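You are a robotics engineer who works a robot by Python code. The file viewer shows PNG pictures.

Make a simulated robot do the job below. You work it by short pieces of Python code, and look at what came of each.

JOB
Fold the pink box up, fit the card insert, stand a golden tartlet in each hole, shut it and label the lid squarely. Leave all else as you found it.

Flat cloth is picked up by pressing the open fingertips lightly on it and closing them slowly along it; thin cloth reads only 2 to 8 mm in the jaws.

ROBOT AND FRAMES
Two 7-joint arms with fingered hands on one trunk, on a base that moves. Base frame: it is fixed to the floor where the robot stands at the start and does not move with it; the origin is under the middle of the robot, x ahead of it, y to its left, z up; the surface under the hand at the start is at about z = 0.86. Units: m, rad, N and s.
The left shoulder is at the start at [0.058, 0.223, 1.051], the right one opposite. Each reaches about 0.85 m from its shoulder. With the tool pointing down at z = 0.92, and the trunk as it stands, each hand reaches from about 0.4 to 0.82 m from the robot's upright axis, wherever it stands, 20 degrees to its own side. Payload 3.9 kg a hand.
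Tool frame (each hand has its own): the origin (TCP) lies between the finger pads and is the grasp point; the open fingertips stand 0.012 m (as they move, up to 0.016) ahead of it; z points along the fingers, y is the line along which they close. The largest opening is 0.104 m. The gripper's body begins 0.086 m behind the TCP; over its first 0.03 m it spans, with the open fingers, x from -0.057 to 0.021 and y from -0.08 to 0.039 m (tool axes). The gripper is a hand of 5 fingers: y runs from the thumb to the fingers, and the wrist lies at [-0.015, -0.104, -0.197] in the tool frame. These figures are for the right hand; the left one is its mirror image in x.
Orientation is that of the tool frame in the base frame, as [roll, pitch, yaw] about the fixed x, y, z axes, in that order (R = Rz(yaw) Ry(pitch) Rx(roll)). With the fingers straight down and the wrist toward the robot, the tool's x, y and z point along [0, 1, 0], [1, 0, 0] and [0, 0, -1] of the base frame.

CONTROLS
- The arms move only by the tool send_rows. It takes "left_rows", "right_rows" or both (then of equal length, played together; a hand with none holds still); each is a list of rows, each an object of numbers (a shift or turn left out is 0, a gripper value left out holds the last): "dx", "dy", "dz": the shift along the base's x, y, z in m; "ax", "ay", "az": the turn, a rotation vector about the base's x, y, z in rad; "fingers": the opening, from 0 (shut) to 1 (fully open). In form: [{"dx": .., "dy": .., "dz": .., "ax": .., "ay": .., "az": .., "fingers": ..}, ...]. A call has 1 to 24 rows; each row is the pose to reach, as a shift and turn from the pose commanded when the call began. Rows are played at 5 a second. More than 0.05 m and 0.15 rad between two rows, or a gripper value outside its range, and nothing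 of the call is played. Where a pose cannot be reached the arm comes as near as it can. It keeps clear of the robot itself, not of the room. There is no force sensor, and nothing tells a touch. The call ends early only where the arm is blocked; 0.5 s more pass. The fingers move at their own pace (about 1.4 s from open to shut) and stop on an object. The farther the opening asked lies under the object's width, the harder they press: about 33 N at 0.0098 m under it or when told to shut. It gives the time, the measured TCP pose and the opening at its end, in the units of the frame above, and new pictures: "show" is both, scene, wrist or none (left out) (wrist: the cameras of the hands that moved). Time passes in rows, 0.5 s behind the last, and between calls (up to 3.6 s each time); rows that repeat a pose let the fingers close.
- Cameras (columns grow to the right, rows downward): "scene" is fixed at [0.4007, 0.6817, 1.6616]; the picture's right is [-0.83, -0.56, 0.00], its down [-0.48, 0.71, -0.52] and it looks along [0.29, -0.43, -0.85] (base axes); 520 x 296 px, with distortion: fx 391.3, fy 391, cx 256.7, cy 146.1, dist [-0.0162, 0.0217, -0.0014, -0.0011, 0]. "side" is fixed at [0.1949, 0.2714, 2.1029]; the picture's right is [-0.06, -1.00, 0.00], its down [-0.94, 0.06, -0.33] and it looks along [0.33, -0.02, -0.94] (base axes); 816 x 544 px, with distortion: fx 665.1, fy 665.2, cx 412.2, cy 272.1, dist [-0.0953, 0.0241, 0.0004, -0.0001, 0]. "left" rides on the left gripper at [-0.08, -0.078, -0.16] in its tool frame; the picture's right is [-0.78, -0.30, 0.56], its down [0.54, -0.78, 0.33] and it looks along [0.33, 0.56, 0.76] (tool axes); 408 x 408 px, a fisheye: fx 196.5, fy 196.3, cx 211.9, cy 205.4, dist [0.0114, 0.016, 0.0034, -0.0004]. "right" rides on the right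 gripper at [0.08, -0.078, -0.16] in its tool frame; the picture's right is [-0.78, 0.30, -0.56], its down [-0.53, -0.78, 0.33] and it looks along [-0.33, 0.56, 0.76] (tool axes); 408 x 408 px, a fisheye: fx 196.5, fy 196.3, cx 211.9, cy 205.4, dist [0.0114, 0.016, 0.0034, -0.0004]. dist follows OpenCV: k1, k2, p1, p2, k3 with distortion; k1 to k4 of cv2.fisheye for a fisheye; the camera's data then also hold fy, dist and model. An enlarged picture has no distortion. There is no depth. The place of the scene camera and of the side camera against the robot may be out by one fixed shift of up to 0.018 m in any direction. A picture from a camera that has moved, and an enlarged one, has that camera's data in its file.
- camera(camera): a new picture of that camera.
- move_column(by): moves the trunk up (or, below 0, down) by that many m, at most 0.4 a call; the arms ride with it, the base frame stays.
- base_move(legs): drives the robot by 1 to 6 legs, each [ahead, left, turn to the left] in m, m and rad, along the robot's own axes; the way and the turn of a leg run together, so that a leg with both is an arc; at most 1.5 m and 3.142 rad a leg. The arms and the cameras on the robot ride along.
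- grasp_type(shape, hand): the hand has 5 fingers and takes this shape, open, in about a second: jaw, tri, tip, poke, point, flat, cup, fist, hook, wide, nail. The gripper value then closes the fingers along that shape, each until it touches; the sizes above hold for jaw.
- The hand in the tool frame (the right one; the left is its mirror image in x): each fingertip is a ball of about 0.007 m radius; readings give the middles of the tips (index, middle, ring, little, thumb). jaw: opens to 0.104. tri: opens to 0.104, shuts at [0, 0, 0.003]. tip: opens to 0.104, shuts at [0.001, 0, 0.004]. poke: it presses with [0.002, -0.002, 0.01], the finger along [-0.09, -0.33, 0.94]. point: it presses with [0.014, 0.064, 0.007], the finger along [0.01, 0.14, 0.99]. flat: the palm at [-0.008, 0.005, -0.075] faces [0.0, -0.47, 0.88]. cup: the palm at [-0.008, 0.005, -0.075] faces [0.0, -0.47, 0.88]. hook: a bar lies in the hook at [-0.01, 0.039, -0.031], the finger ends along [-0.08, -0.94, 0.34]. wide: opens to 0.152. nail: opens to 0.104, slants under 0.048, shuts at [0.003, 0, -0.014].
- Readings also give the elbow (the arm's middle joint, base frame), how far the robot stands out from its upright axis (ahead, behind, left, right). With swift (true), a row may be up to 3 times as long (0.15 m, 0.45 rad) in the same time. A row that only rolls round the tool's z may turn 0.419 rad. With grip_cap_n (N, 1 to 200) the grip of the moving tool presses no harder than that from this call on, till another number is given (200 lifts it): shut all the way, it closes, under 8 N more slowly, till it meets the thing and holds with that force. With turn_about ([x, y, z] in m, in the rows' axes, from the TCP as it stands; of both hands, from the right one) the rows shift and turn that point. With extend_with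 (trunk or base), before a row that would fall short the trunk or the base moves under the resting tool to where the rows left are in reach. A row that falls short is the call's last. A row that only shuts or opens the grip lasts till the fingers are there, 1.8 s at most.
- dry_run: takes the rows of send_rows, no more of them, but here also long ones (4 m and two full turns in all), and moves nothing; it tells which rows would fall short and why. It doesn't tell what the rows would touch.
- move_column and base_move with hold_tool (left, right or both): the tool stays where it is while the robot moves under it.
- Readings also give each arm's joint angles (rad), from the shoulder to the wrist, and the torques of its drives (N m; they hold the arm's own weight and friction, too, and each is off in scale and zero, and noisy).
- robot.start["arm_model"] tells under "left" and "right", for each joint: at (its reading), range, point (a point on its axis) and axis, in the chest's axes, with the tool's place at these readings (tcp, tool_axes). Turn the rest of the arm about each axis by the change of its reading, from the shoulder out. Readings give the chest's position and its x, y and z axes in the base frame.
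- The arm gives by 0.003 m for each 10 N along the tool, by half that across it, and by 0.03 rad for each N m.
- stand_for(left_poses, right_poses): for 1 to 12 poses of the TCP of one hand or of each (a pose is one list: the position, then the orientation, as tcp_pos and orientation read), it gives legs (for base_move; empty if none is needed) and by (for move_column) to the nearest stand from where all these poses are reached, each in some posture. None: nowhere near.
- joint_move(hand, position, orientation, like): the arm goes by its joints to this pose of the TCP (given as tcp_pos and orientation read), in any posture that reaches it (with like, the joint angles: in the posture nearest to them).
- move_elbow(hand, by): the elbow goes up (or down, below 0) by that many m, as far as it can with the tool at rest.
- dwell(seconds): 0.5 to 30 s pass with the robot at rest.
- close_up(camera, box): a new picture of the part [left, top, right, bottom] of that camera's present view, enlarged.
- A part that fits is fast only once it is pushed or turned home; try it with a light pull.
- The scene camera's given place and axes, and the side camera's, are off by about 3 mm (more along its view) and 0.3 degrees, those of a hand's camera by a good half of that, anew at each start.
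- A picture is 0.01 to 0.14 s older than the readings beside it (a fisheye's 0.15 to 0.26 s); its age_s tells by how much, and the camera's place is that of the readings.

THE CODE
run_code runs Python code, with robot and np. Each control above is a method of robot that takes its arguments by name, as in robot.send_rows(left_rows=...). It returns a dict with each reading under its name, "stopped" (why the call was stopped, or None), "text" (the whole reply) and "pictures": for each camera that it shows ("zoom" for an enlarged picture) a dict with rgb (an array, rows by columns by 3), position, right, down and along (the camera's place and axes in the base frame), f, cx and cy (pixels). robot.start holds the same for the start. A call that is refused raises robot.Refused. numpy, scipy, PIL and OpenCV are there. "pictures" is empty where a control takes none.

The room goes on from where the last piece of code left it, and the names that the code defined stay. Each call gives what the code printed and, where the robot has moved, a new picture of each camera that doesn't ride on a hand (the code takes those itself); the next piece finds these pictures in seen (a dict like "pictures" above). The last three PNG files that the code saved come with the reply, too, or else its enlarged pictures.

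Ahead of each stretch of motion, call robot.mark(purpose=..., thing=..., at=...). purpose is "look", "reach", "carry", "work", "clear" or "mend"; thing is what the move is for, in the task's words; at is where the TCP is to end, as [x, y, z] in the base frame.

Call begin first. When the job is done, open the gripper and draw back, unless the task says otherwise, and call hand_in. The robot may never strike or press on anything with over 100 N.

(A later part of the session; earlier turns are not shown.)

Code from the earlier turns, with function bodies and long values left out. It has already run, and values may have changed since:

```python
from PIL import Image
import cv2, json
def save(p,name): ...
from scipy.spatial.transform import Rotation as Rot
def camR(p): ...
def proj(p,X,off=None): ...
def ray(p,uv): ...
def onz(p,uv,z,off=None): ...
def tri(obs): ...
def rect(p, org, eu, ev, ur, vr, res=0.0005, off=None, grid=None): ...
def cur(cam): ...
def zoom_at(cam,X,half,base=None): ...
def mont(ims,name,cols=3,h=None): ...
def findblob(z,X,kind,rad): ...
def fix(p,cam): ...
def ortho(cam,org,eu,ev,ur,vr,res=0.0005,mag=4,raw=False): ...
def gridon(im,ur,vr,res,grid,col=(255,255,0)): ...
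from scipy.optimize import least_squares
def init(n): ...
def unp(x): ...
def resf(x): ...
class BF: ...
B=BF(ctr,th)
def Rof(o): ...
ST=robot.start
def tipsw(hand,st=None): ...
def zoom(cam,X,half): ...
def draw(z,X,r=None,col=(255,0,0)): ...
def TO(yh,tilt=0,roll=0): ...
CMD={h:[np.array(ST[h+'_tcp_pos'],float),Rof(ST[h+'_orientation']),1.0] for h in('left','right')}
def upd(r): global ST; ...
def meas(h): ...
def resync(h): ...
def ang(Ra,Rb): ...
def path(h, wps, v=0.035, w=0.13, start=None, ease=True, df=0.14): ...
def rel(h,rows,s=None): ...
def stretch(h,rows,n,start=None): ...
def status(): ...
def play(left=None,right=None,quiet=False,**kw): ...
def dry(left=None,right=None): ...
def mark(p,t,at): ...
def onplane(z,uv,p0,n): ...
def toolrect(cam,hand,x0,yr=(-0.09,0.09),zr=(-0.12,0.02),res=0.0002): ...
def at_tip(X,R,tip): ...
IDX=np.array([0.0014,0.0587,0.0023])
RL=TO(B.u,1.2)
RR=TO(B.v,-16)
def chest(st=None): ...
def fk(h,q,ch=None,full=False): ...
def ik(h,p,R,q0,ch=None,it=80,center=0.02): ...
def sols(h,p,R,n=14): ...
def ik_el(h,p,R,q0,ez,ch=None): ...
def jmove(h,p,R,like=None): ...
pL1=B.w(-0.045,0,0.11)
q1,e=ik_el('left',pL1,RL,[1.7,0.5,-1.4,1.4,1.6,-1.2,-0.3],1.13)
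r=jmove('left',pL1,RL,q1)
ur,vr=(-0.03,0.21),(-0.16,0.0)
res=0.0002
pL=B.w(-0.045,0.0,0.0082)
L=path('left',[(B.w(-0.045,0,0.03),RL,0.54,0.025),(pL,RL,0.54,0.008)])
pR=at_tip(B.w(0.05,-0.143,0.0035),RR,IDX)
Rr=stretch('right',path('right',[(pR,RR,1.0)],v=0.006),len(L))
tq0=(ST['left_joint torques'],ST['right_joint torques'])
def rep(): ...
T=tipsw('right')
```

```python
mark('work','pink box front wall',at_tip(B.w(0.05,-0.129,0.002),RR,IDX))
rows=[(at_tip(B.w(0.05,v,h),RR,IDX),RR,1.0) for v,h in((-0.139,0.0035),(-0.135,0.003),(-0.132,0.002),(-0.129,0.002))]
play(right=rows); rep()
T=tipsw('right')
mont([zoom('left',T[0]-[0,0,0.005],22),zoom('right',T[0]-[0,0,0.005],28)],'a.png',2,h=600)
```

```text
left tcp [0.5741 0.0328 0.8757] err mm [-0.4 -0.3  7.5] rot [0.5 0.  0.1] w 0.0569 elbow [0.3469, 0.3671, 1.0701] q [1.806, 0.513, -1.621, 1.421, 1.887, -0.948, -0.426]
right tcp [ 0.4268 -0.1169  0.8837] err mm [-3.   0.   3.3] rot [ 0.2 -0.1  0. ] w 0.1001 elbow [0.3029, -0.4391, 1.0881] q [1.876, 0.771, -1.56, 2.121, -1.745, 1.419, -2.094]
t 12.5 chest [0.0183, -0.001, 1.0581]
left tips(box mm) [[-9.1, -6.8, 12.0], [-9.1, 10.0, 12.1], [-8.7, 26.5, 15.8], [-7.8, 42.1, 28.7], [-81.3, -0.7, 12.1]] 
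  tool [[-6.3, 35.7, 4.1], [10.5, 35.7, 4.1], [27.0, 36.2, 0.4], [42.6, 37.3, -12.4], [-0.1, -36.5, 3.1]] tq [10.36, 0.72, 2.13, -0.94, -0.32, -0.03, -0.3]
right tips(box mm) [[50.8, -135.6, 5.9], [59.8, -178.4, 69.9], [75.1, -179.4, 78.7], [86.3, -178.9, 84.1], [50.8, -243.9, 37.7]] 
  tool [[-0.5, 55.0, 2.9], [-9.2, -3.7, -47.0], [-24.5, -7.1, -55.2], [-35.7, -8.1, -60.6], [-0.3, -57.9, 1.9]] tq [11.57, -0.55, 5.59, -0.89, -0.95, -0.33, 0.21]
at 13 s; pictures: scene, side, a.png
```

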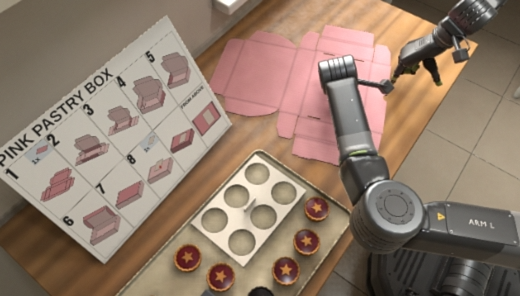

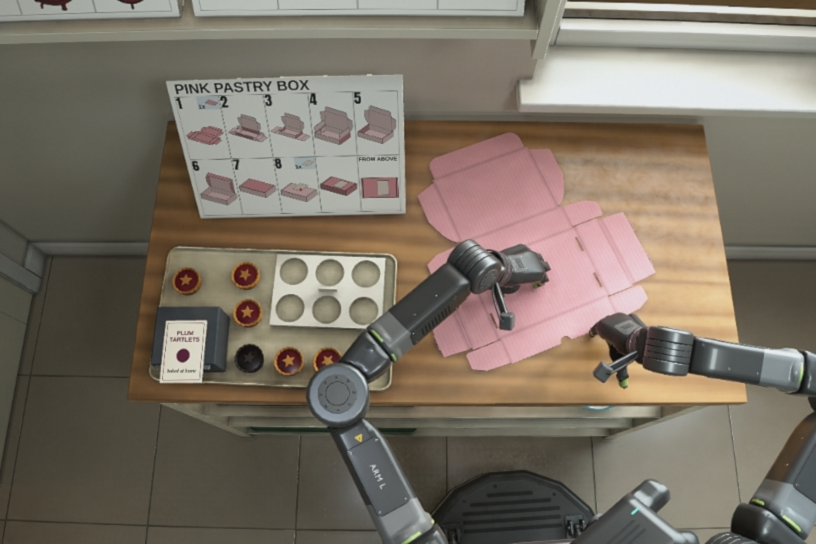

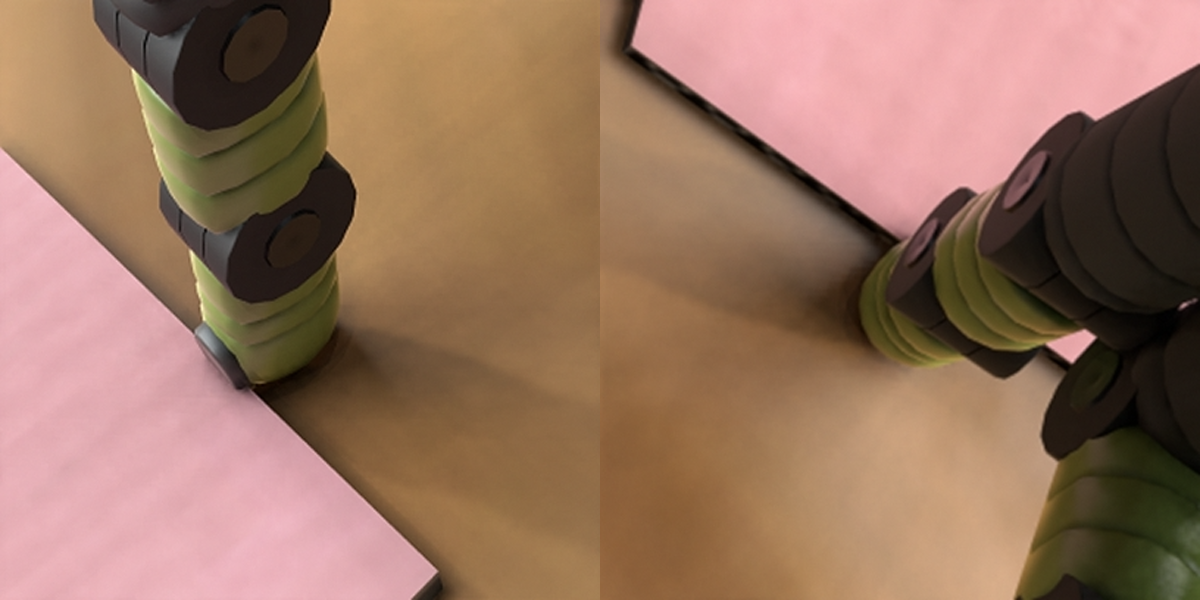

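```python
def arcF(phi,pre=0.0): 
    a=np.radians(phi); return B.w(0.05,-0.129+0.053*(1-np.cos(a))+pre,0.004+0.053*np.sin(a))
rows=[(at_tip(arcF(ph,0.001),RR,IDX),RR,1.0) for ph in(2,6,11,16,21)]
mark('work','pink box front wall',rows[-1][0])
play(right=rows); rep()
T=tipsw('right')
mont([zoom('left',T[0]-[0,0,0.005],40),zoom('right',T[0]-[0,0,0.005],40)],'a.png',2,h=600)
```

```text
left tcp [0.5764 0.0347 0.8752] err mm [1.9 1.6 7. ] rot [ 0.5 -0.1 -0. ] w 0.0564 elbow [0.3531, 0.3651, 1.0745] q [1.806, 0.513, -1.621, 1.422, 1.887, -0.948, -0.426]
right tcp [ 0.4338 -0.1148  0.9044] err mm [-0.3  0.7  3. ] rot [ 0.1  0.2 -0.1] w 0.1041 elbow [0.3062, -0.4323, 1.0956] q [1.909, 0.756, -1.531, 2.087, -1.693, 1.452, -2.117]
t 14.0 chest [0.0187, -0.0004, 1.059]
left tips(box mm) [[-10.2, -4.0, 11.5], [-10.2, 12.8, 11.6], [-9.7, 29.2, 15.4], [-8.8, 44.8, 28.2], [-81.9, 3.7, 12.6]] 
  tool [[-6.3, 35.7, 4.1], [10.5, 35.7, 4.1], [27.0, 36.2, 0.4], [42.6, 37.3, -12.4], [1.4, -36.0, 2.2]] tq [10.09, 1.05, 2.22, -0.24, -0.02, -0.13, -0.18]
right tips(box mm) [[50.8, -124.3, 25.5], [60.0, -170.9, 90.6], [75.3, -171.9, 99.3], [86.5, -171.4, 104.8], [51.5, -238.0, 58.8]] 
  tool [[-0.1, 59.1, 2.6], [-9.2, -3.7, -47.0], [-24.5, -7.1, -55.2], [-35.7, -8.1, -60.6], [-0.9, -59.4, 2.2]] tq [13.81, -1.32, 6.94, -0.29, -0.48, -0.11, 0.18]
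at 14 s; pictures: scene, side, a.png
```

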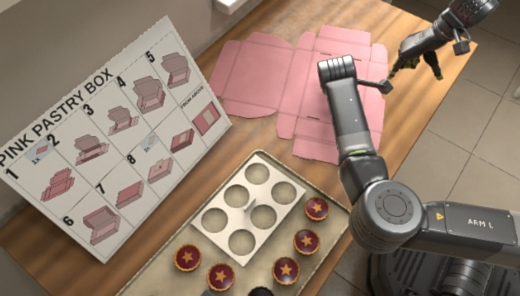

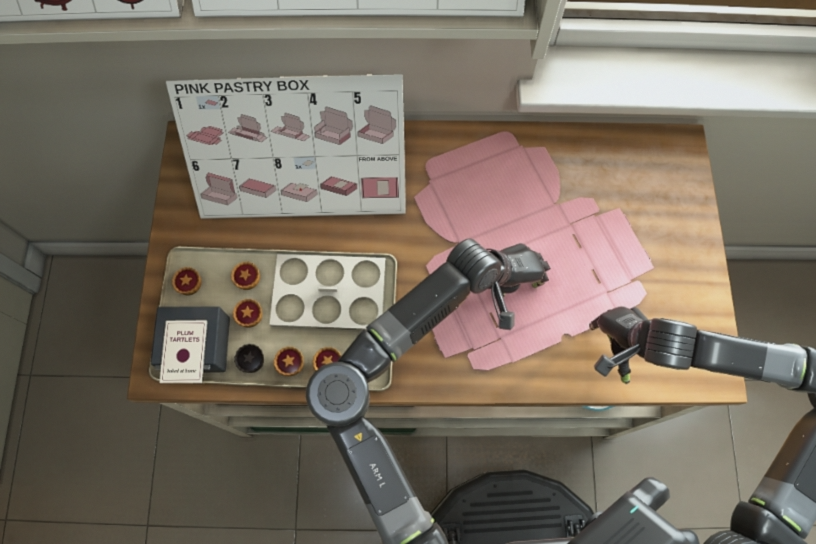

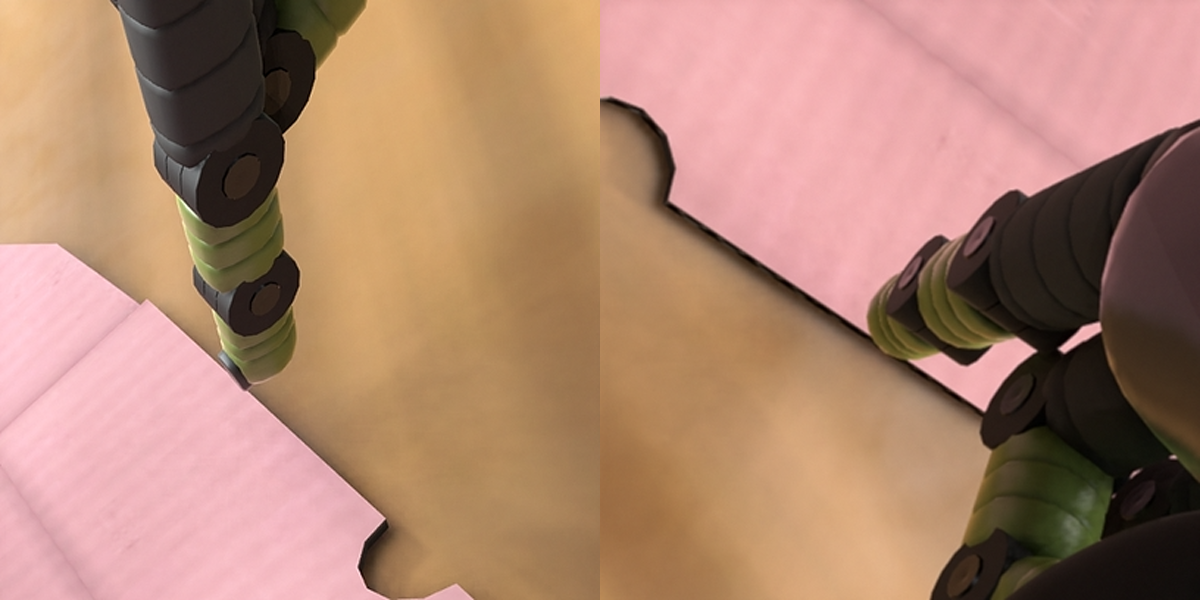

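```python
# model of the blank: panels as polygons in blank coordinates (mm)
def mir(P): return [(-x,y) for x,y in P]
def mirv(P): return [(x,-y) for x,y in P]
ear=[(116,81),(186,81),(190,85),(190,112.5),(165,125.5),(116,128.5)]
flap=[(108.5,133),(116,135),(123,141),(130,150),(138,165),(145,180),(152,198),(152,261),(108.5,276)]
outer=[(119,-78),(126,-79),(173,-79),(173,79),(126,79),(119,78)]
strip=[(173,-75),(179,-75),(179,75),(173,75)]
inner=[(179,-75),(230.5,-72),(230.5,-56),(233.5,-54),(233.5,-28),(230.5,-26),(230.5,26),(233.5,28),(233.5,54),(230.5,56),(230.5,72),(179,75)]
PAN={ # name: (parent, hinge point, hinge axis (positive = folds up), polygon)
'base':(None,None,None,[(-119,-77.5),(119,-77.5),(119,77.5),(-119,77.5)]),
'F':('base',(0,-77.5),(-1,0),[(-116.5,-77.5),(-116.5,-130.5),(-11,-130.5),(-9.5,-125),(-5.5,-121),(0,-119.5),(5.5,-121),(9.5,-125),(11,-130.5),(116.5,-130.5),(116.5,-77.5)]),
'Bk':('base',(0,77.5),(1,0),[(-116.5,77.5),(-116.5,130.5),(116.5,130.5),(116.5,77.5)]),
'eFR':('F',(116,0),(0,-1),mirv(ear)),'eFL':('F',(-116,0),(0,1),mir(mirv(ear))),
'eBR':('Bk',(116,0),(0,-1),ear),'eBL':('Bk',(-116,0),(0,1),mir(ear)),
'lid':('Bk',(0,130.5),(1,0),[(-108.5,130.5),(-108.5,282.5),(108.5,282.5),(108.5,130.5)]),
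'fR':('lid',(108.5,0),(0,-1),flap),'fL':('lid',(-108.5,0),(0,1),mir(flap)),
'tuck':('lid',(0,282.5),(1,0),[(-104,282.5),(-104,307),(-102,317),(-97,324),(-90,328),(-82,329.5),(82,329.5),(90,328),(97,324),(102,317),(104,307),(104,282.5)]),
'oR':('base',(119,0),(0,-1),outer),'sR':('oR',(173,0),(0,-1),strip),'iR':('sR',(179,0),(0,-1),inner),
'oL':('base',(-119,0),(0,1),mir(outer)),'sL':('oL',(-173,0),(0,1),mir(strip)),'iL':('sL',(-179,0),(0,1),mir(inner)),
'sl1':('base',(0,0),(1,0),[(110.5,25),(115.5,25),(115.5,57),(110.5,57)]),'sl2':('base',(0,0),(1,0),[(110.5,-25),(115.5,-25),(115.5,-57),(110.5,-57)]),
'sl3':('base',(0,0),(1,0),[(-110.5,25),(-115.5,25),(-115.5,57),(-110.5,57)]),'sl4':('base',(0,0),(1,0),[(-110.5,-25),(-115.5,-25),(-115.5,-57),(-110.5,-57)])}
ANG={k:0.0 for k in PAN}
H0=0.0016
def ptf(n,A):
    par,hp,ax,_=PAN[n]
    if par is None: return np.eye(3),np.array([0,0,H0])
    R,t=ptf(par,A); Ri=Rot.from_rotvec(np.array([ax[0],ax[1],0.])*np.radians(A.get(n,0))).as_matrix(); p=np.array([hp[0],hp[1],-0.5])/1000
    return R@Ri,t+R@(p-Ri@p)
def ppt(n,xy,A=None,Bf=None,dn=0):
    A=A or ANG; Bf=Bf or B; R,t=ptf(n,A); xy=np.atleast_2d(np.array(xy,float)); X=np.c_[xy,np.full(len(xy),dn)]/1000
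    return Bf.w(X@R.T+t)
def overlay(z,A=None,Bf=None,names=None,col=(0,255,255),s=1):
    im=np.ascontiguousarray(z['rgb']).copy()
    if s!=1: im=cv2.resize(im,None,fx=s,fy=s,interpolation=cv2.INTER_CUBIC)
    for n in names or PAN:
        Pn=np.array(PAN[n][3]+[PAN[n][3][0]],float); Pn=np.vstack([np.linspace(a,b,6) for a,b in zip(Pn[:-1],Pn[1:])])
        X=ppt(n,Pn,A,Bf); 
        if z.get('model')!='fisheye' and (((X-z['position'])@z['along'])<0.01).any(): continue
        uv=(proj(z,X)+0.5)*s-0.5; cv2.polylines(im,[np.round(uv*16).astype(np.int32)],False,col,1,cv2.LINE_AA,4)
    return im
def zbox(cam,box): return fix(robot.close_up(camera=cam,box=[int(b) for b in box])['pictures']['zoom'],cam)
def pinkness(im):
    im=im.astype(np.float32); s=im.sum(2)+1; return np.clip(((im[...,2]-im[...,1])/s+0.07)/0.07,0,1)*np.clip(((im[...,0]-im[...,1])/s-0.02)/0.03,0,1)
from scipy.ndimage import map_coordinates,gaussian_filter
def fit_flat(z,names,Bf,A=None):
    # fits x,y,heading from pink/not-pink edges of the named panels
    Pk=gaussian_filter(pinkness(z['rgb']),0.8); Bn=BF(Bf.c,Bf.th); pts=[]
    for n in names:
        Pn=np.array(PAN[n][3]+[PAN[n][3][0]],float); area=np.sum(Pn[:-1,0]*Pn[1:,1]-Pn[1:,0]*Pn[:-1,1])
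        for a,b in zip(Pn[:-1],Pn[1:]):
            l=np.linalg.norm(b-a)
            if l<12: continue
            d=(b-a)/l; nn=np.array([d[1],-d[0]])*np.sign(area)
            for s in np.arange(4,l-3,5): pts.append((n,a+d*s,nn))
    for rng_ in(12,8,4,3):
        J=[];r=[]; ss=np.arange(-rng_,rng_+.01,0.25)
        for n,p_,nn in pts:
            X=ppt(n,p_+ss[:,None]*nn,A,Bn); uv=proj(z,X)
            if uv.min()<1 or uv[:,0].max()>Pk.shape[1]-2 or uv[:,1].max()>Pk.shape[0]-2: continue
            g=map_coordinates(Pk,[uv[:,1],uv[:,0]],order=1)
            if g[:3].mean()<0.7 or g[-3:].mean()>0.25: continue
            dg=-np.gradient(g); k=dg.argmax(); w=np.clip(dg[max(0,k-5):k+6],0,None); off=(ss[max(0,k-5):k+6]*w).sum()/w.sum()
            Xl=Bn.l(X[len(ss)//2]); nl=(Bn.l(X[-1])-Bn.l(X[0]))[:2]; nl/=np.linalg.norm(nl)
            J.append([nl[0],nl[1],-Xl[1]*nl[0]+Xl[0]*nl[1],0.3]); r.append(off/1000)
        J=np.array(J); r=np.array(r); s=least_squares(lambda x:(J@x-r)*1000,np.zeros(4),loss='cauchy',f_scale=0.5)
        Bn.set(Bn.w(s.x[0],s.x[1],0),Bn.th+s.x[2])
    print('fit n',len(r),'med',np.median(np.abs(s.fun)).round(2),'bias',round(s.x[3]*300,2),'c',Bn.c,'th',np.degrees(Bn.th).round(2))
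    return Bn
z=zbox('side',[390,120,690,390])
B=fit_flat(z,['F','eFR','eFL','eBR','eBL','fR','fL','tuck','iR','iL'],B)
Image.fromarray(overlay(z,s=1.5)).save('a.png')
rep()
```

```text
fit n 228 med 0.19 bias 0.3 c [ 0.593  -0.0074  0.86  ] th 20.01
left tips(box mm) [[-9.7, -8.5, 11.5], [-9.3, 8.3, 11.6], [-8.4, 24.8, 15.4], [-7.0, 40.3, 28.2], [-81.2, 1.2, 12.6]] 
  tool [[-6.3, 35.7, 4.1], [10.5, 35.7, 4.1], [27.0, 36.2, 0.4], [42.6, 37.3, -12.4], [1.4, -36.0, 2.2]] tq [10.09, 1.05, 2.22, -0.24, -0.02, -0.13, -0.18]
right tips(box mm) [[48.0, -130.3, 25.5], [55.9, -177.1, 90.6], [71.2, -178.5, 99.3], [82.4, -178.3, 104.8], [45.7, -244.0, 58.8]] 
  tool [[-0.1, 59.1, 2.6], [-9.2, -3.7, -47.0], [-24.5, -7.1, -55.2], [-35.7, -8.1, -60.6], [-0.9, -59.4, 2.2]] tq [13.81, -1.32, 6.94, -0.29, -0.48, -0.11, 0.18]
at 14 s; pictures: a.png
```

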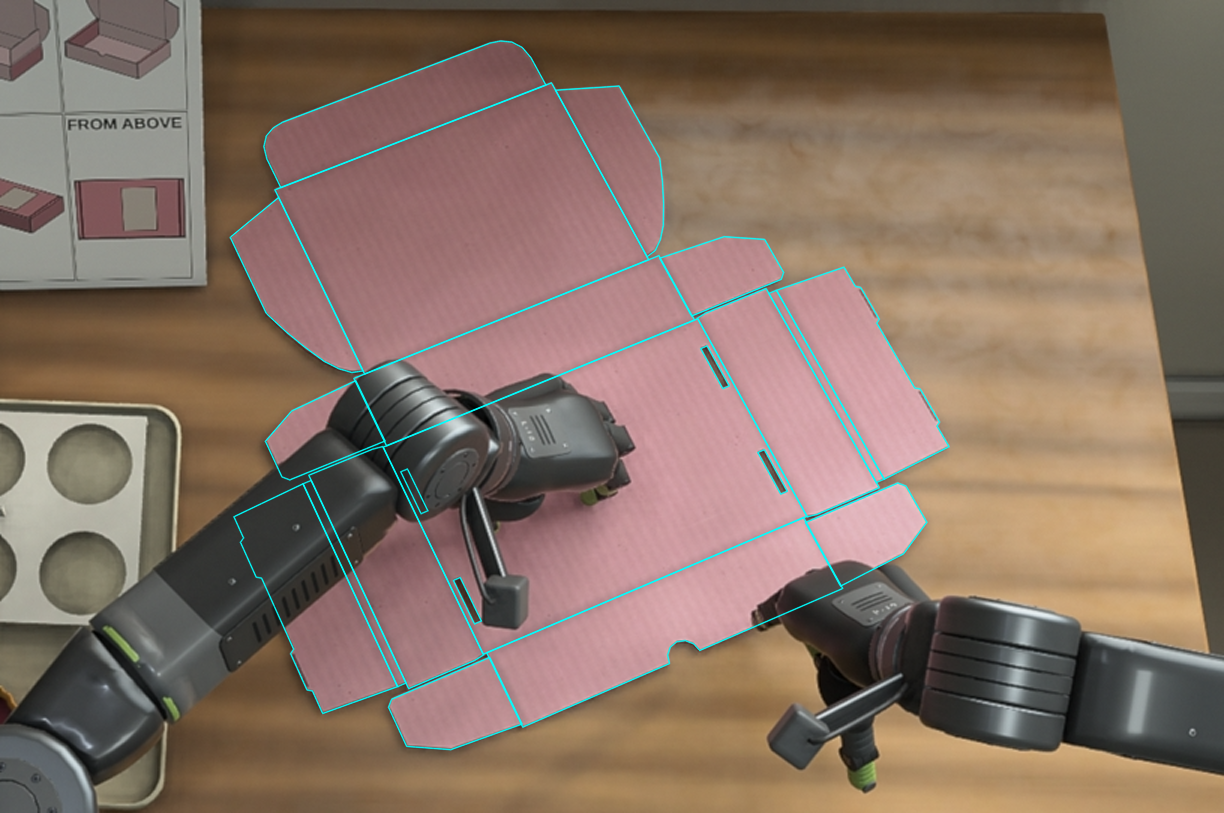

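```python
T=tipsw('right')
def toolrect2(cam,hand,x0,yr,zr,res):
    p,R=meas(hand); im=ortho(cam,p+R[:,0]*x0,R[:,1],-R[:,2],yr,(-zr[1],-zr[0]),res,mag=6)
    return gridon(im,yr,(-zr[1],-zr[0]),res,0.005)
ims=[toolrect2(c,'right',0.0,(0.04,0.08),(-0.025,0.02),0.00008) for c in('scene','left','right')]
mont(ims,'a.png',3)
ims=[zoom('left',T[0]-[0,0,0.003],17),zoom('scene',T[0],12),zoom('right',T[4],17),zoom('scene',T[4],12),zoom('left',T[4],17),zoom('right',tipsw('left')[0],17)]
mont(ims,'b.png',3,h=400)
```

```text
at 14 s; pictures: a.png
```

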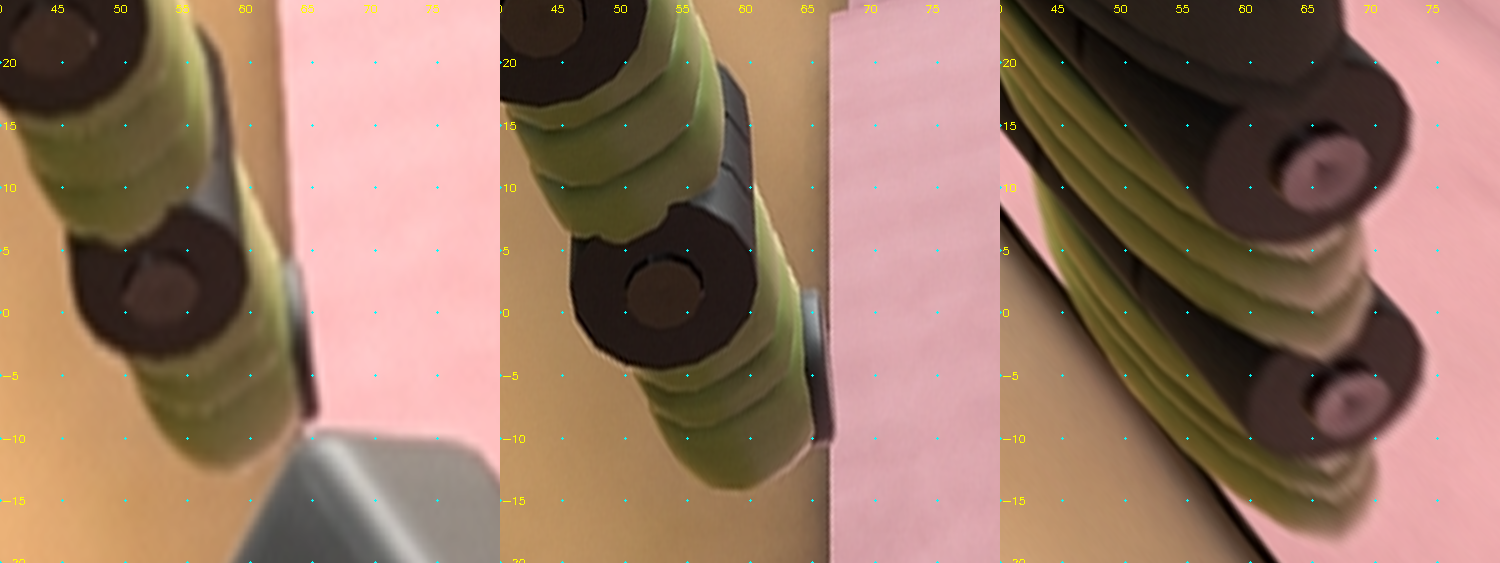

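```python
RR0=TO(B.v,0)
pR=B.w(0.035,-0.108,0.022)
mark('mend','pink box front wall',pR)
Rr=path('right',[(pR,RR0,0.40)],v=0.015,w=0.07)
L=stretch('left',[(CMD['left'][0]+[0,0,-0.003],RL,0.54)],len(Rr))
play(L,Rr); rep()
print(ST['robot x, y, heading'])
ims=[toolrect2(c,'right',0.002,(-0.055,0.055),(-0.06,0.02),0.00012) for c in('scene','left')]
mont(ims,'a.png',2)
T=tipsw('right')
mont([zoom('right',T[[0,4]].mean(0),45),zoom('left',T[[0,4]].mean(0),40)],'b.png',2,h=600)
```

```text
left tcp [0.5759 0.0331 0.875 ] err mm [1.4 0.  9.8] rot [ 0.8 -0.  -0.1] w 0.0569 elbow [0.3506, 0.3632, 1.0714] q [1.806, 0.508, -1.62, 1.415, 1.885, -0.951, -0.428]
right tcp [ 0.5033 -0.0788  0.8848] err mm [-0.2 -1.5  2.8] rot [ 0.   0.2 -0.1] w 0.0391 elbow [0.321, -0.4176, 1.0755] q [1.815, 0.695, -1.564, 2.033, -2.046, 1.257, -2.066]
t 15.8 chest [0.0182, -0.0004, 1.0591]
left tips(box mm) [[-8.4, -9.5, 11.2], [-7.9, 7.3, 11.3], [-7.0, 23.7, 15.0], [-5.6, 39.2, 27.9], [-81.1, -0.3, 11.8]] 
  tool [[-6.3, 35.7, 4.1], [10.5, 35.7, 4.1], [27.0, 36.2, 0.4], [42.6, 37.3, -12.4], [0.9, -37.2, 2.9]] tq [8.24, -0.27, 0.24, -0.31, -0.09, -0.42, -0.15]
right tips(box mm) [[34.9, -85.4, 39.2], [44.8, -112.7, 72.9], [61.5, -116.1, 81.5], [73.3, -117.1, 87.2], [35.7, -134.8, 40.5]] 
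  tool [[1.5, 23.3, -14.5], [-8.4, -4.1, -48.1], [-25.1, -7.5, -56.7], [-36.9, -8.5, -62.4], [0.6, -26.1, -15.6]] tq [14.42, -0.48, 6.94, 0.4, -0.78, -0.24, 0.15]
[-0.0035, -0.0001, 0.001]
at 16 s; pictures: scene, side, a.png, b.png
```

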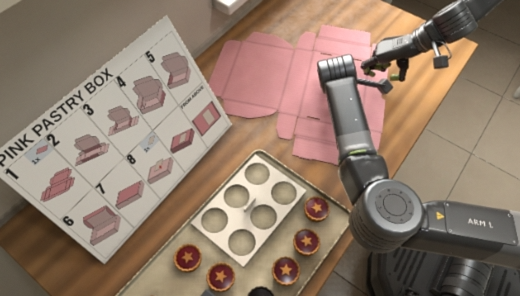

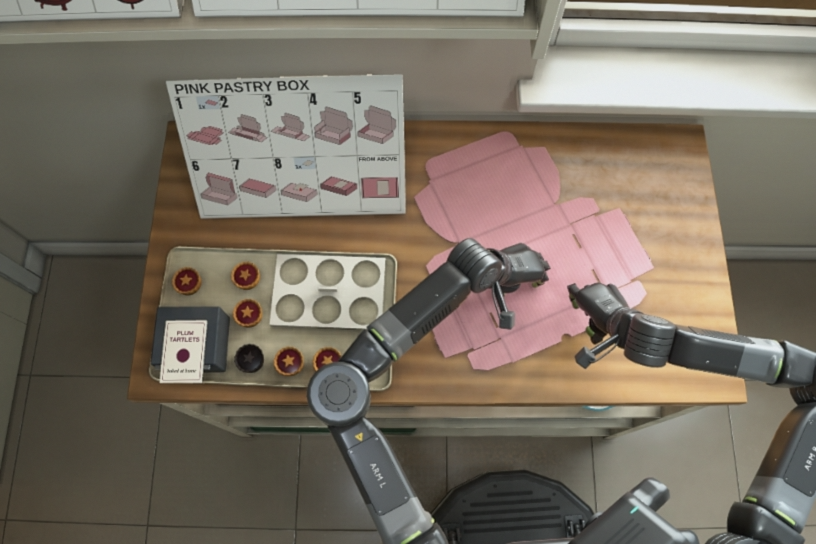

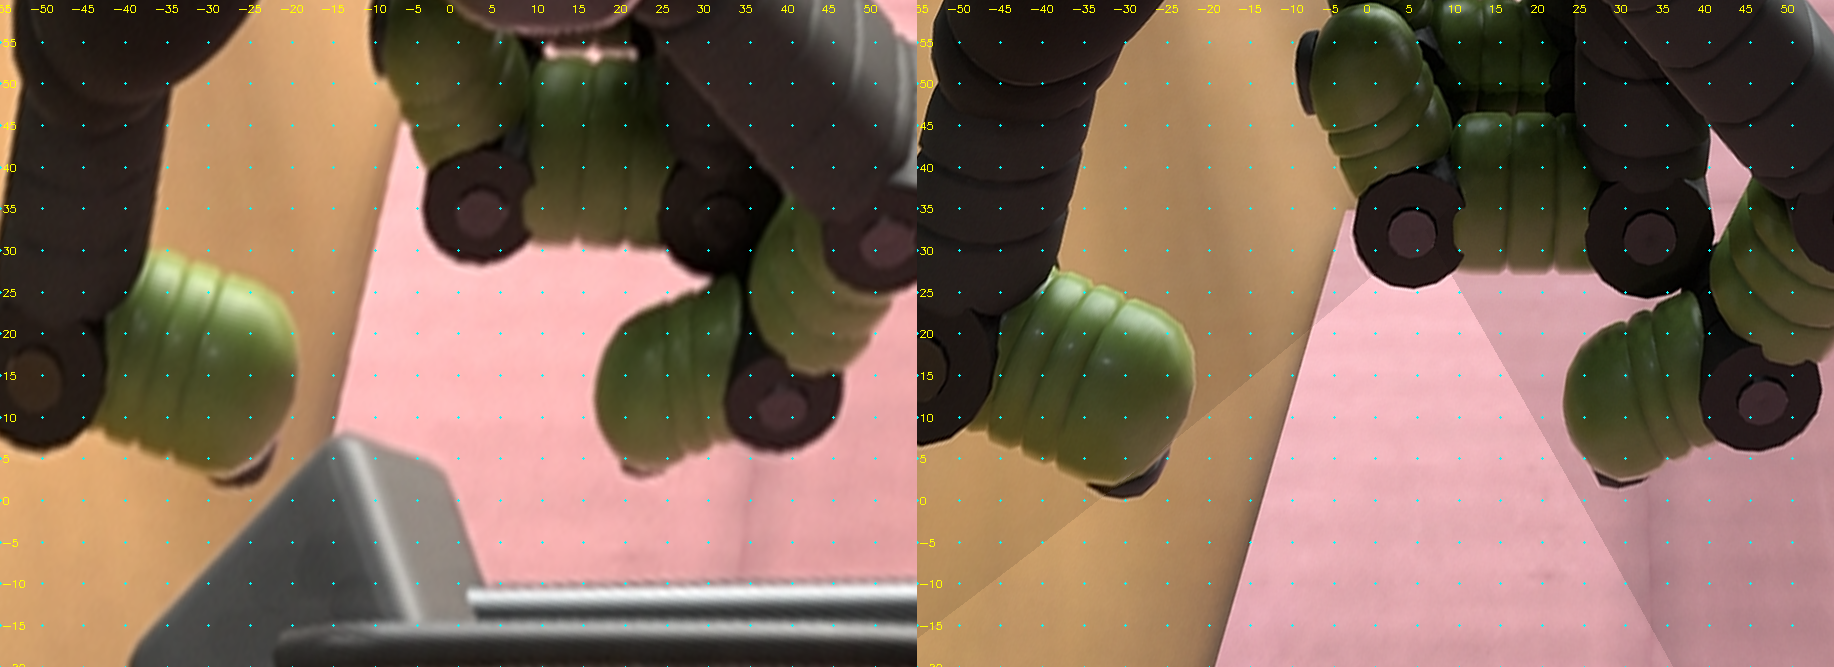

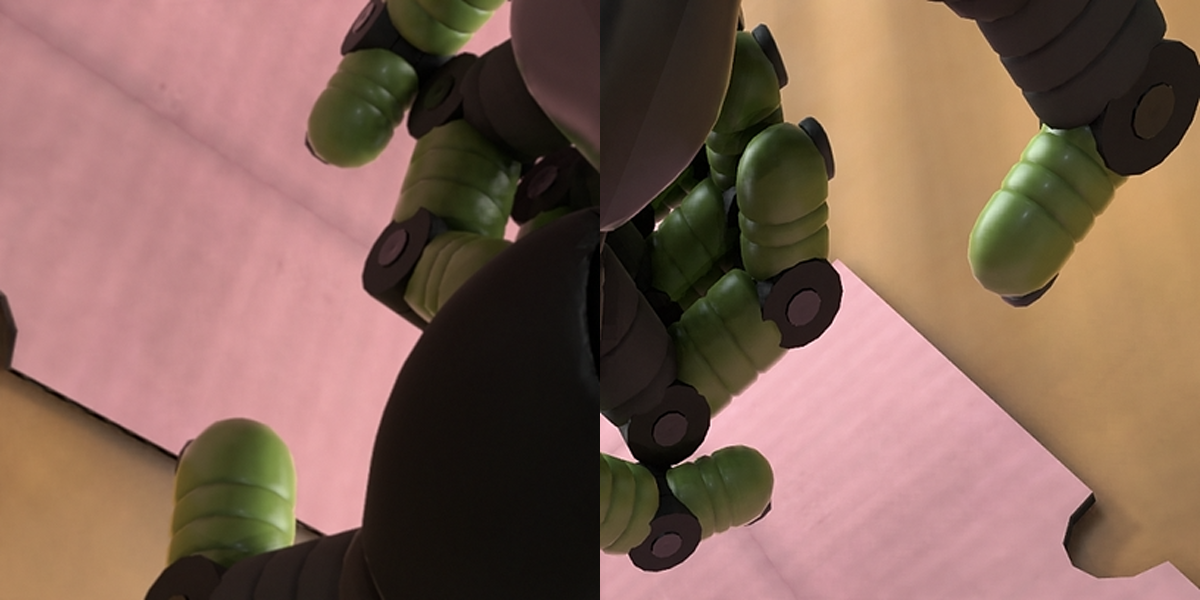

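```python
THB=np.array([0.0005,-0.0262,-0.0155])
R3=TO(B.v,3)
def thumb_at(u,v,h,R=R3,f=0.40): return (at_tip(B.w(u,v,h),R,THB),R,f)
rows=path('right',[thumb_at(0.03,-0.141,0.018)+(0.012,),thumb_at(0.03,-0.141,0.005)+(0.007,),thumb_at(0.03,-0.131,0.005)+(0.004,)])
mark('work','pink box front wall',rows[-1][0])
play(right=rows); rep()
T=tipsw('right')
mont([zoom('right',T[4]-[0,0,0.005],20),zoom('left',T[4]-[0,0,0.005],20),zoom('scene',T[4]-[0,0,0.005],14)],'b.png',3,h=500)
B2=fit_flat(zbox('side',[390,120,690,390]),['F','eFR','eFL','eBR','eBL','fR','fL','tuck','iR','iL'],B)
```

```text
left tcp [0.5754 0.0332 0.8753] err mm [ 0.9  0.1 10.1] rot [ 0.8 -0.  -0.1] w 0.0572 elbow [0.3506, 0.3632, 1.0714] q [1.805, 0.508, -1.62, 1.412, 1.885, -0.951, -0.429]
right tcp [ 0.5044 -0.0714  0.8548] err mm [-1.3  0.3  3.9] rot [ 0.1 -0.1 -0.1] w 0.0412 elbow [0.3179, -0.4212, 1.056] q [1.742, 0.695, -1.599, 2.065, -2.208, 1.208, -1.993]
t 17.8 chest [0.0171, 0.0008, 1.0584]
left tips(box mm) [[-8.7, -10.0, 11.5], [-8.2, 6.8, 11.6], [-7.3, 23.3, 15.3], [-5.9, 38.8, 28.2], [-79.8, -1.2, 12.4]] 
  tool [[-6.3, 35.7, 4.1], [10.5, 35.7, 4.1], [27.0, 36.2, 0.4], [42.6, 37.3, -12.4], [0.5, -35.6, 2.6]] tq [8.0, -0.31, 0.52, 0.02, -0.01, -0.31, -0.15]
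right tips(box mm) [[28.5, -79.6, 10.9], [38.6, -111.5, 41.9], [54.2, -115.6, 48.8], [65.9, -116.9, 56.0], [28.1, -134.5, 8.0]] 
  tool [[1.3, 26.4, -14.7], [-8.8, -3.7, -47.4], [-24.4, -7.4, -54.5], [-36.1, -8.3, -61.8], [1.6, -28.6, -14.8]] tq [12.69, -0.34, 6.03, 0.03, -0.93, -0.13, 0.1]
fit n 230 med 0.19 bias 0.28 c [ 0.593  -0.0074  0.86  ] th 20.01
at 18 s; pictures: scene, side
```

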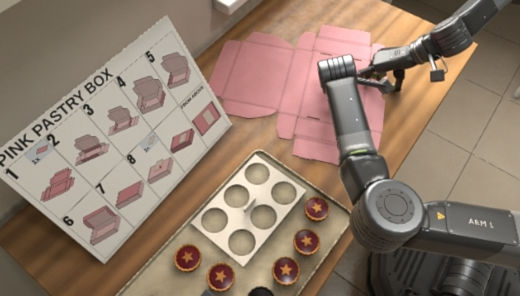

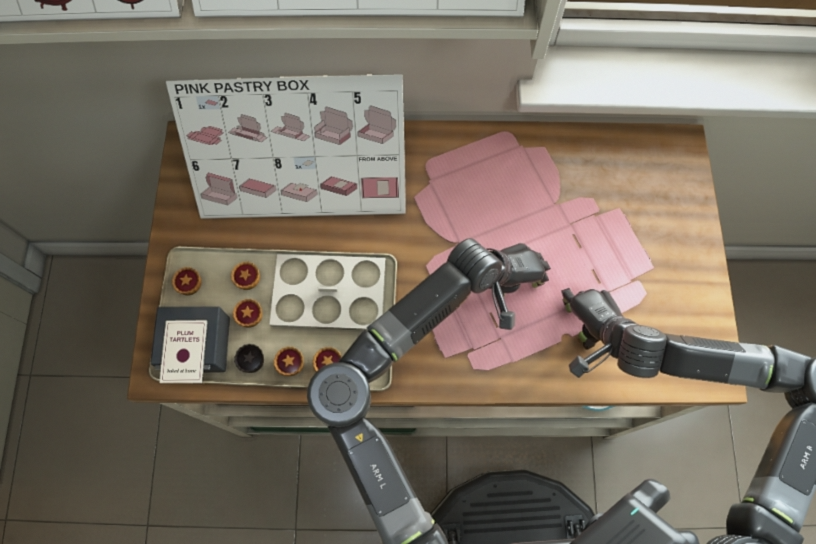

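View /workdir/runs/start0/b.png

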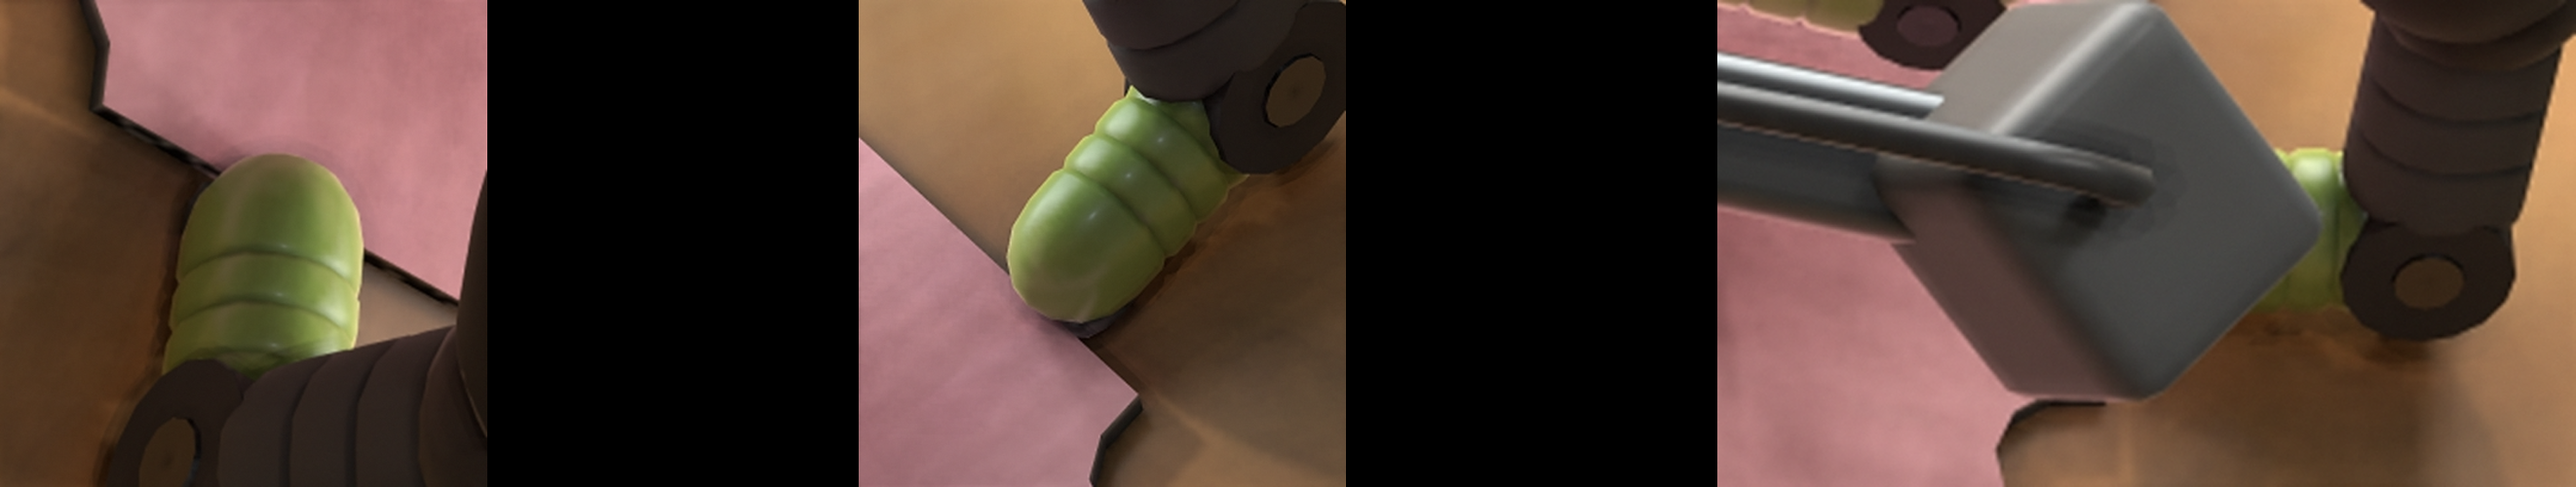

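```python
def mont(ims,name,cols=3,h=None):
    ims=[np.asarray(i['rgb'] if isinstance(i,dict) else i) for i in ims]
    if h: ims=[cv2.resize(i,(int(i.shape[1]*h/i.shape[0]),h),interpolation=cv2.INTER_CUBIC) for i in ims]
    rows=[]
    for k in range(0,len(ims),cols):
        r=ims[k:k+cols]; H=max(i.shape[0] for i in r); rows.append(np.hstack([np.pad(i,((0,H-i.shape[0]),(0,0),(0,0))) for i in r]))
    W=max(r.shape[1] for r in rows); M=np.vstack([np.pad(r,((0,0),(0,W-r.shape[1]),(0,0))) for r in rows])
    s=min(1,1900/max(M.shape[:2]))
    if s<1: M=cv2.resize(M,None,fx=s,fy=s,interpolation=cv2.INTER_AREA)
    Image.fromarray(M).save(name)
def arcT(phi,pre,R=R3):
    a=np.radians(phi); return thumb_at(0.03,-0.131+0.053*(1-np.cos(a))+pre*np.cos(a),0.0055+(0.053-pre)*np.sin(a),R)
rows=[arcT(0,0.0015)]+[arcT(ph,0.002) for ph in(3,7,12,18,25)]
mark('work','pink box front wall',rows[-1][0])
play(right=rows); rep()
T=tipsw('right')
mont([zoom('right',T[4]-[0,0,0.005],40),zoom('left',T[4]-[0,0,0.005],40)],'b.png',3,h=600)
```

```text
left tcp [0.576  0.0335 0.875 ] err mm [1.5 0.4 9.8] rot [ 0.8 -0.  -0.1] w 0.0562 elbow [0.3506, 0.3632, 1.0714] q [1.806, 0.508, -1.62, 1.415, 1.885, -0.951, -0.428]
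right tcp [ 0.5109 -0.0702  0.8756] err mm [-1.2 -0.8  2.7] rot [-0.1  0.1 -0.1] w 0.0412 elbow [0.3235, -0.4124, 1.0659] q [1.78, 0.679, -1.573, 2.039, -2.145, 1.23, -2.025]
t 19.5 chest [0.0187, -0.0012, 1.0589]
left tips(box mm) [[-8.8, -9.3, 11.2], [-8.3, 7.5, 11.3], [-7.4, 24.0, 15.0], [-5.9, 39.5, 27.9], [-79.9, -0.5, 12.1]] 
  tool [[-6.3, 35.7, 4.1], [10.5, 35.7, 4.1], [27.0, 36.2, 0.4], [42.6, 37.3, -12.4], [0.5, -35.6, 2.6]] tq [8.0, 0.16, 0.65, 0.14, 0.03, -0.2, -0.15]
right tips(box mm) [[29.3, -71.8, 30.7], [39.7, -104.7, 62.8], [55.5, -108.8, 71.1], [66.9, -110.0, 76.9], [29.9, -128.5, 29.0]] 
  tool [[1.6, 27.6, -13.7], [-8.8, -3.7, -47.4], [-24.7, -7.4, -55.9], [-36.1, -8.3, -61.8], [0.9, -29.1, -14.9]] tq [14.99, -0.74, 7.09, 0.58, -0.82, -0.22, 0.2]
at 20 s; pictures: scene, side, b.png
```

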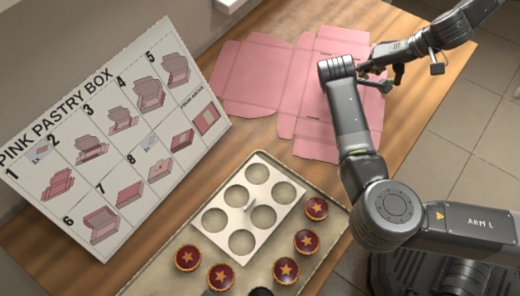

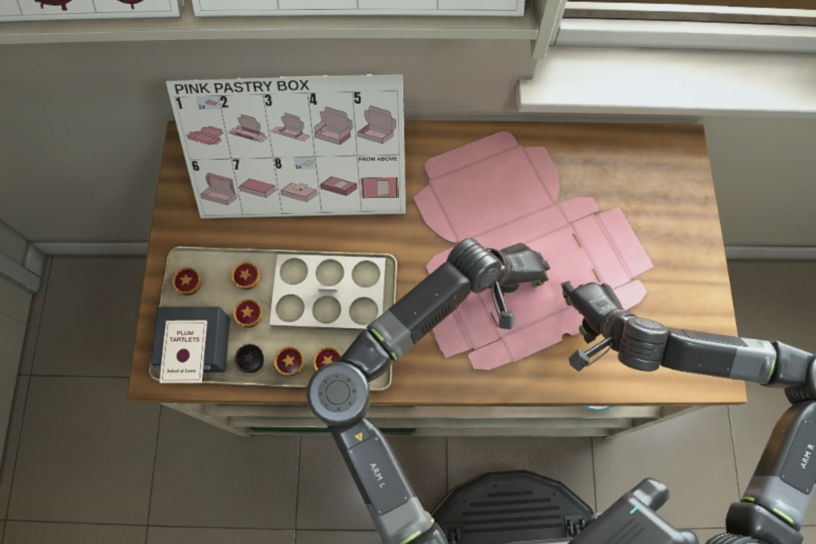

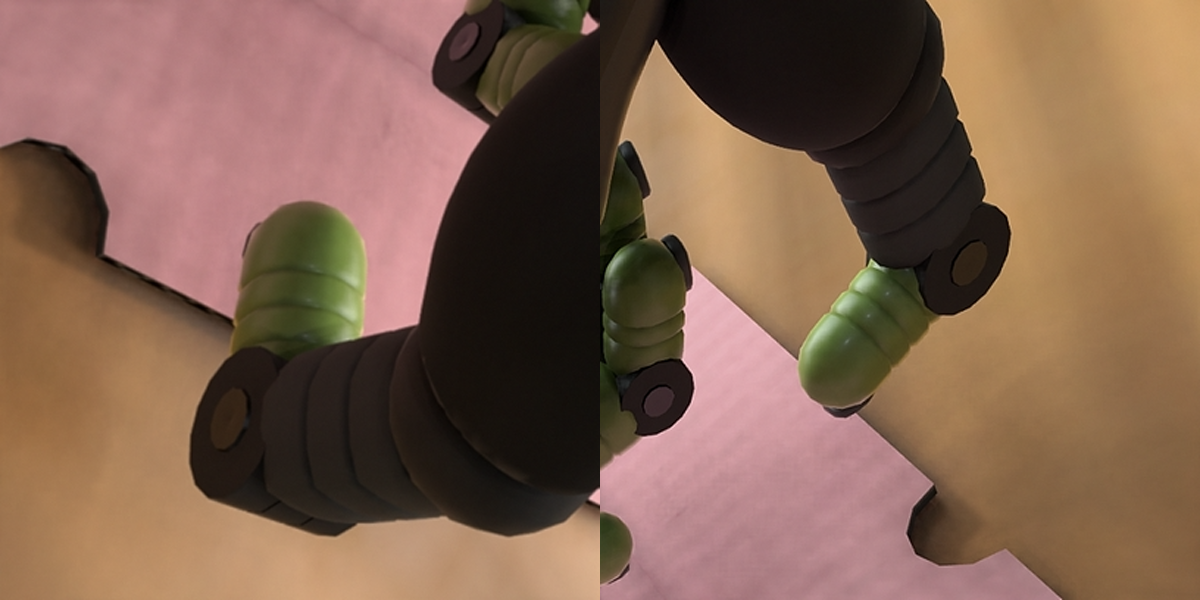

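```python
THB=np.array([0.001,-0.0288,-0.0149]); R5=TO(B.v,5)
rows=path('right',[thumb_at(0.03,-0.139,0.014,R5)+(0.012,),thumb_at(0.03,-0.139,0.003,R5)+(0.007,),thumb_at(0.03,-0.127,0.003,R5)+(0.004,)])
mark('mend','pink box front wall',rows[-1][0])
play(right=rows); rep()
T=tipsw('right')
mont([zoom('right',T[4]-[0,0,0.005],17),zoom('left',T[4]-[0,0,0.005],17)],'b.png',3,h=700)
B2=fit_flat(zbox('side',[390,120,690,390]),['F','eFR','eFL','eBR','eBL','fR','fL','tuck','iR','iL'],B)
```

```text
left tcp [0.5757 0.033  0.8753] err mm [ 1.2 -0.1 10.1] rot [ 0.7 -0.3 -0.3] w 0.0565 elbow [0.3556, 0.365, 1.0711] q [1.815, 0.511, -1.618, 1.421, 1.885, -0.955, -0.426]
right tcp [ 0.5081 -0.0708  0.8554] err mm [-4.4 -1.   4.7] rot [0.1 0.3 0.1] w 0.0422 elbow [0.3221, -0.417, 1.0572] q [1.765, 0.698, -1.616, 2.07, -2.224, 1.187, -1.976]
t 21.5 chest [0.0182, -0.0, 1.0548]
left tips(box mm) [[-8.4, -9.8, 11.5], [-7.9, 7.0, 11.7], [-6.9, 23.4, 15.5], [-5.5, 38.8, 28.5], [-79.5, -0.8, 12.0]] 
  tool [[-6.3, 35.7, 4.1], [10.5, 35.7, 4.1], [27.0, 36.2, 0.4], [42.6, 37.3, -12.4], [0.5, -35.6, 2.9]] tq [7.91, -0.01, 0.83, 0.65, 0.25, -0.21, -0.04]
right tips(box mm) [[28.9, -75.1, 11.3], [39.5, -109.1, 42.3], [55.4, -113.5, 50.4], [66.8, -114.8, 56.2], [29.8, -133.8, 7.8]] 
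  tool [[1.6, 27.6, -13.7], [-8.8, -3.7, -47.4], [-24.7, -7.4, -55.9], [-36.1, -8.3, -61.8], [0.7, -31.2, -15.0]] tq [12.47, -1.28, 5.87, -1.48, -1.67, -0.95, 0.24]
fit n 226 med 0.18 bias 0.29 c [ 0.5955 -0.0064  0.86  ] th 21.12
at 22 s; pictures: scene, side, b.png
```

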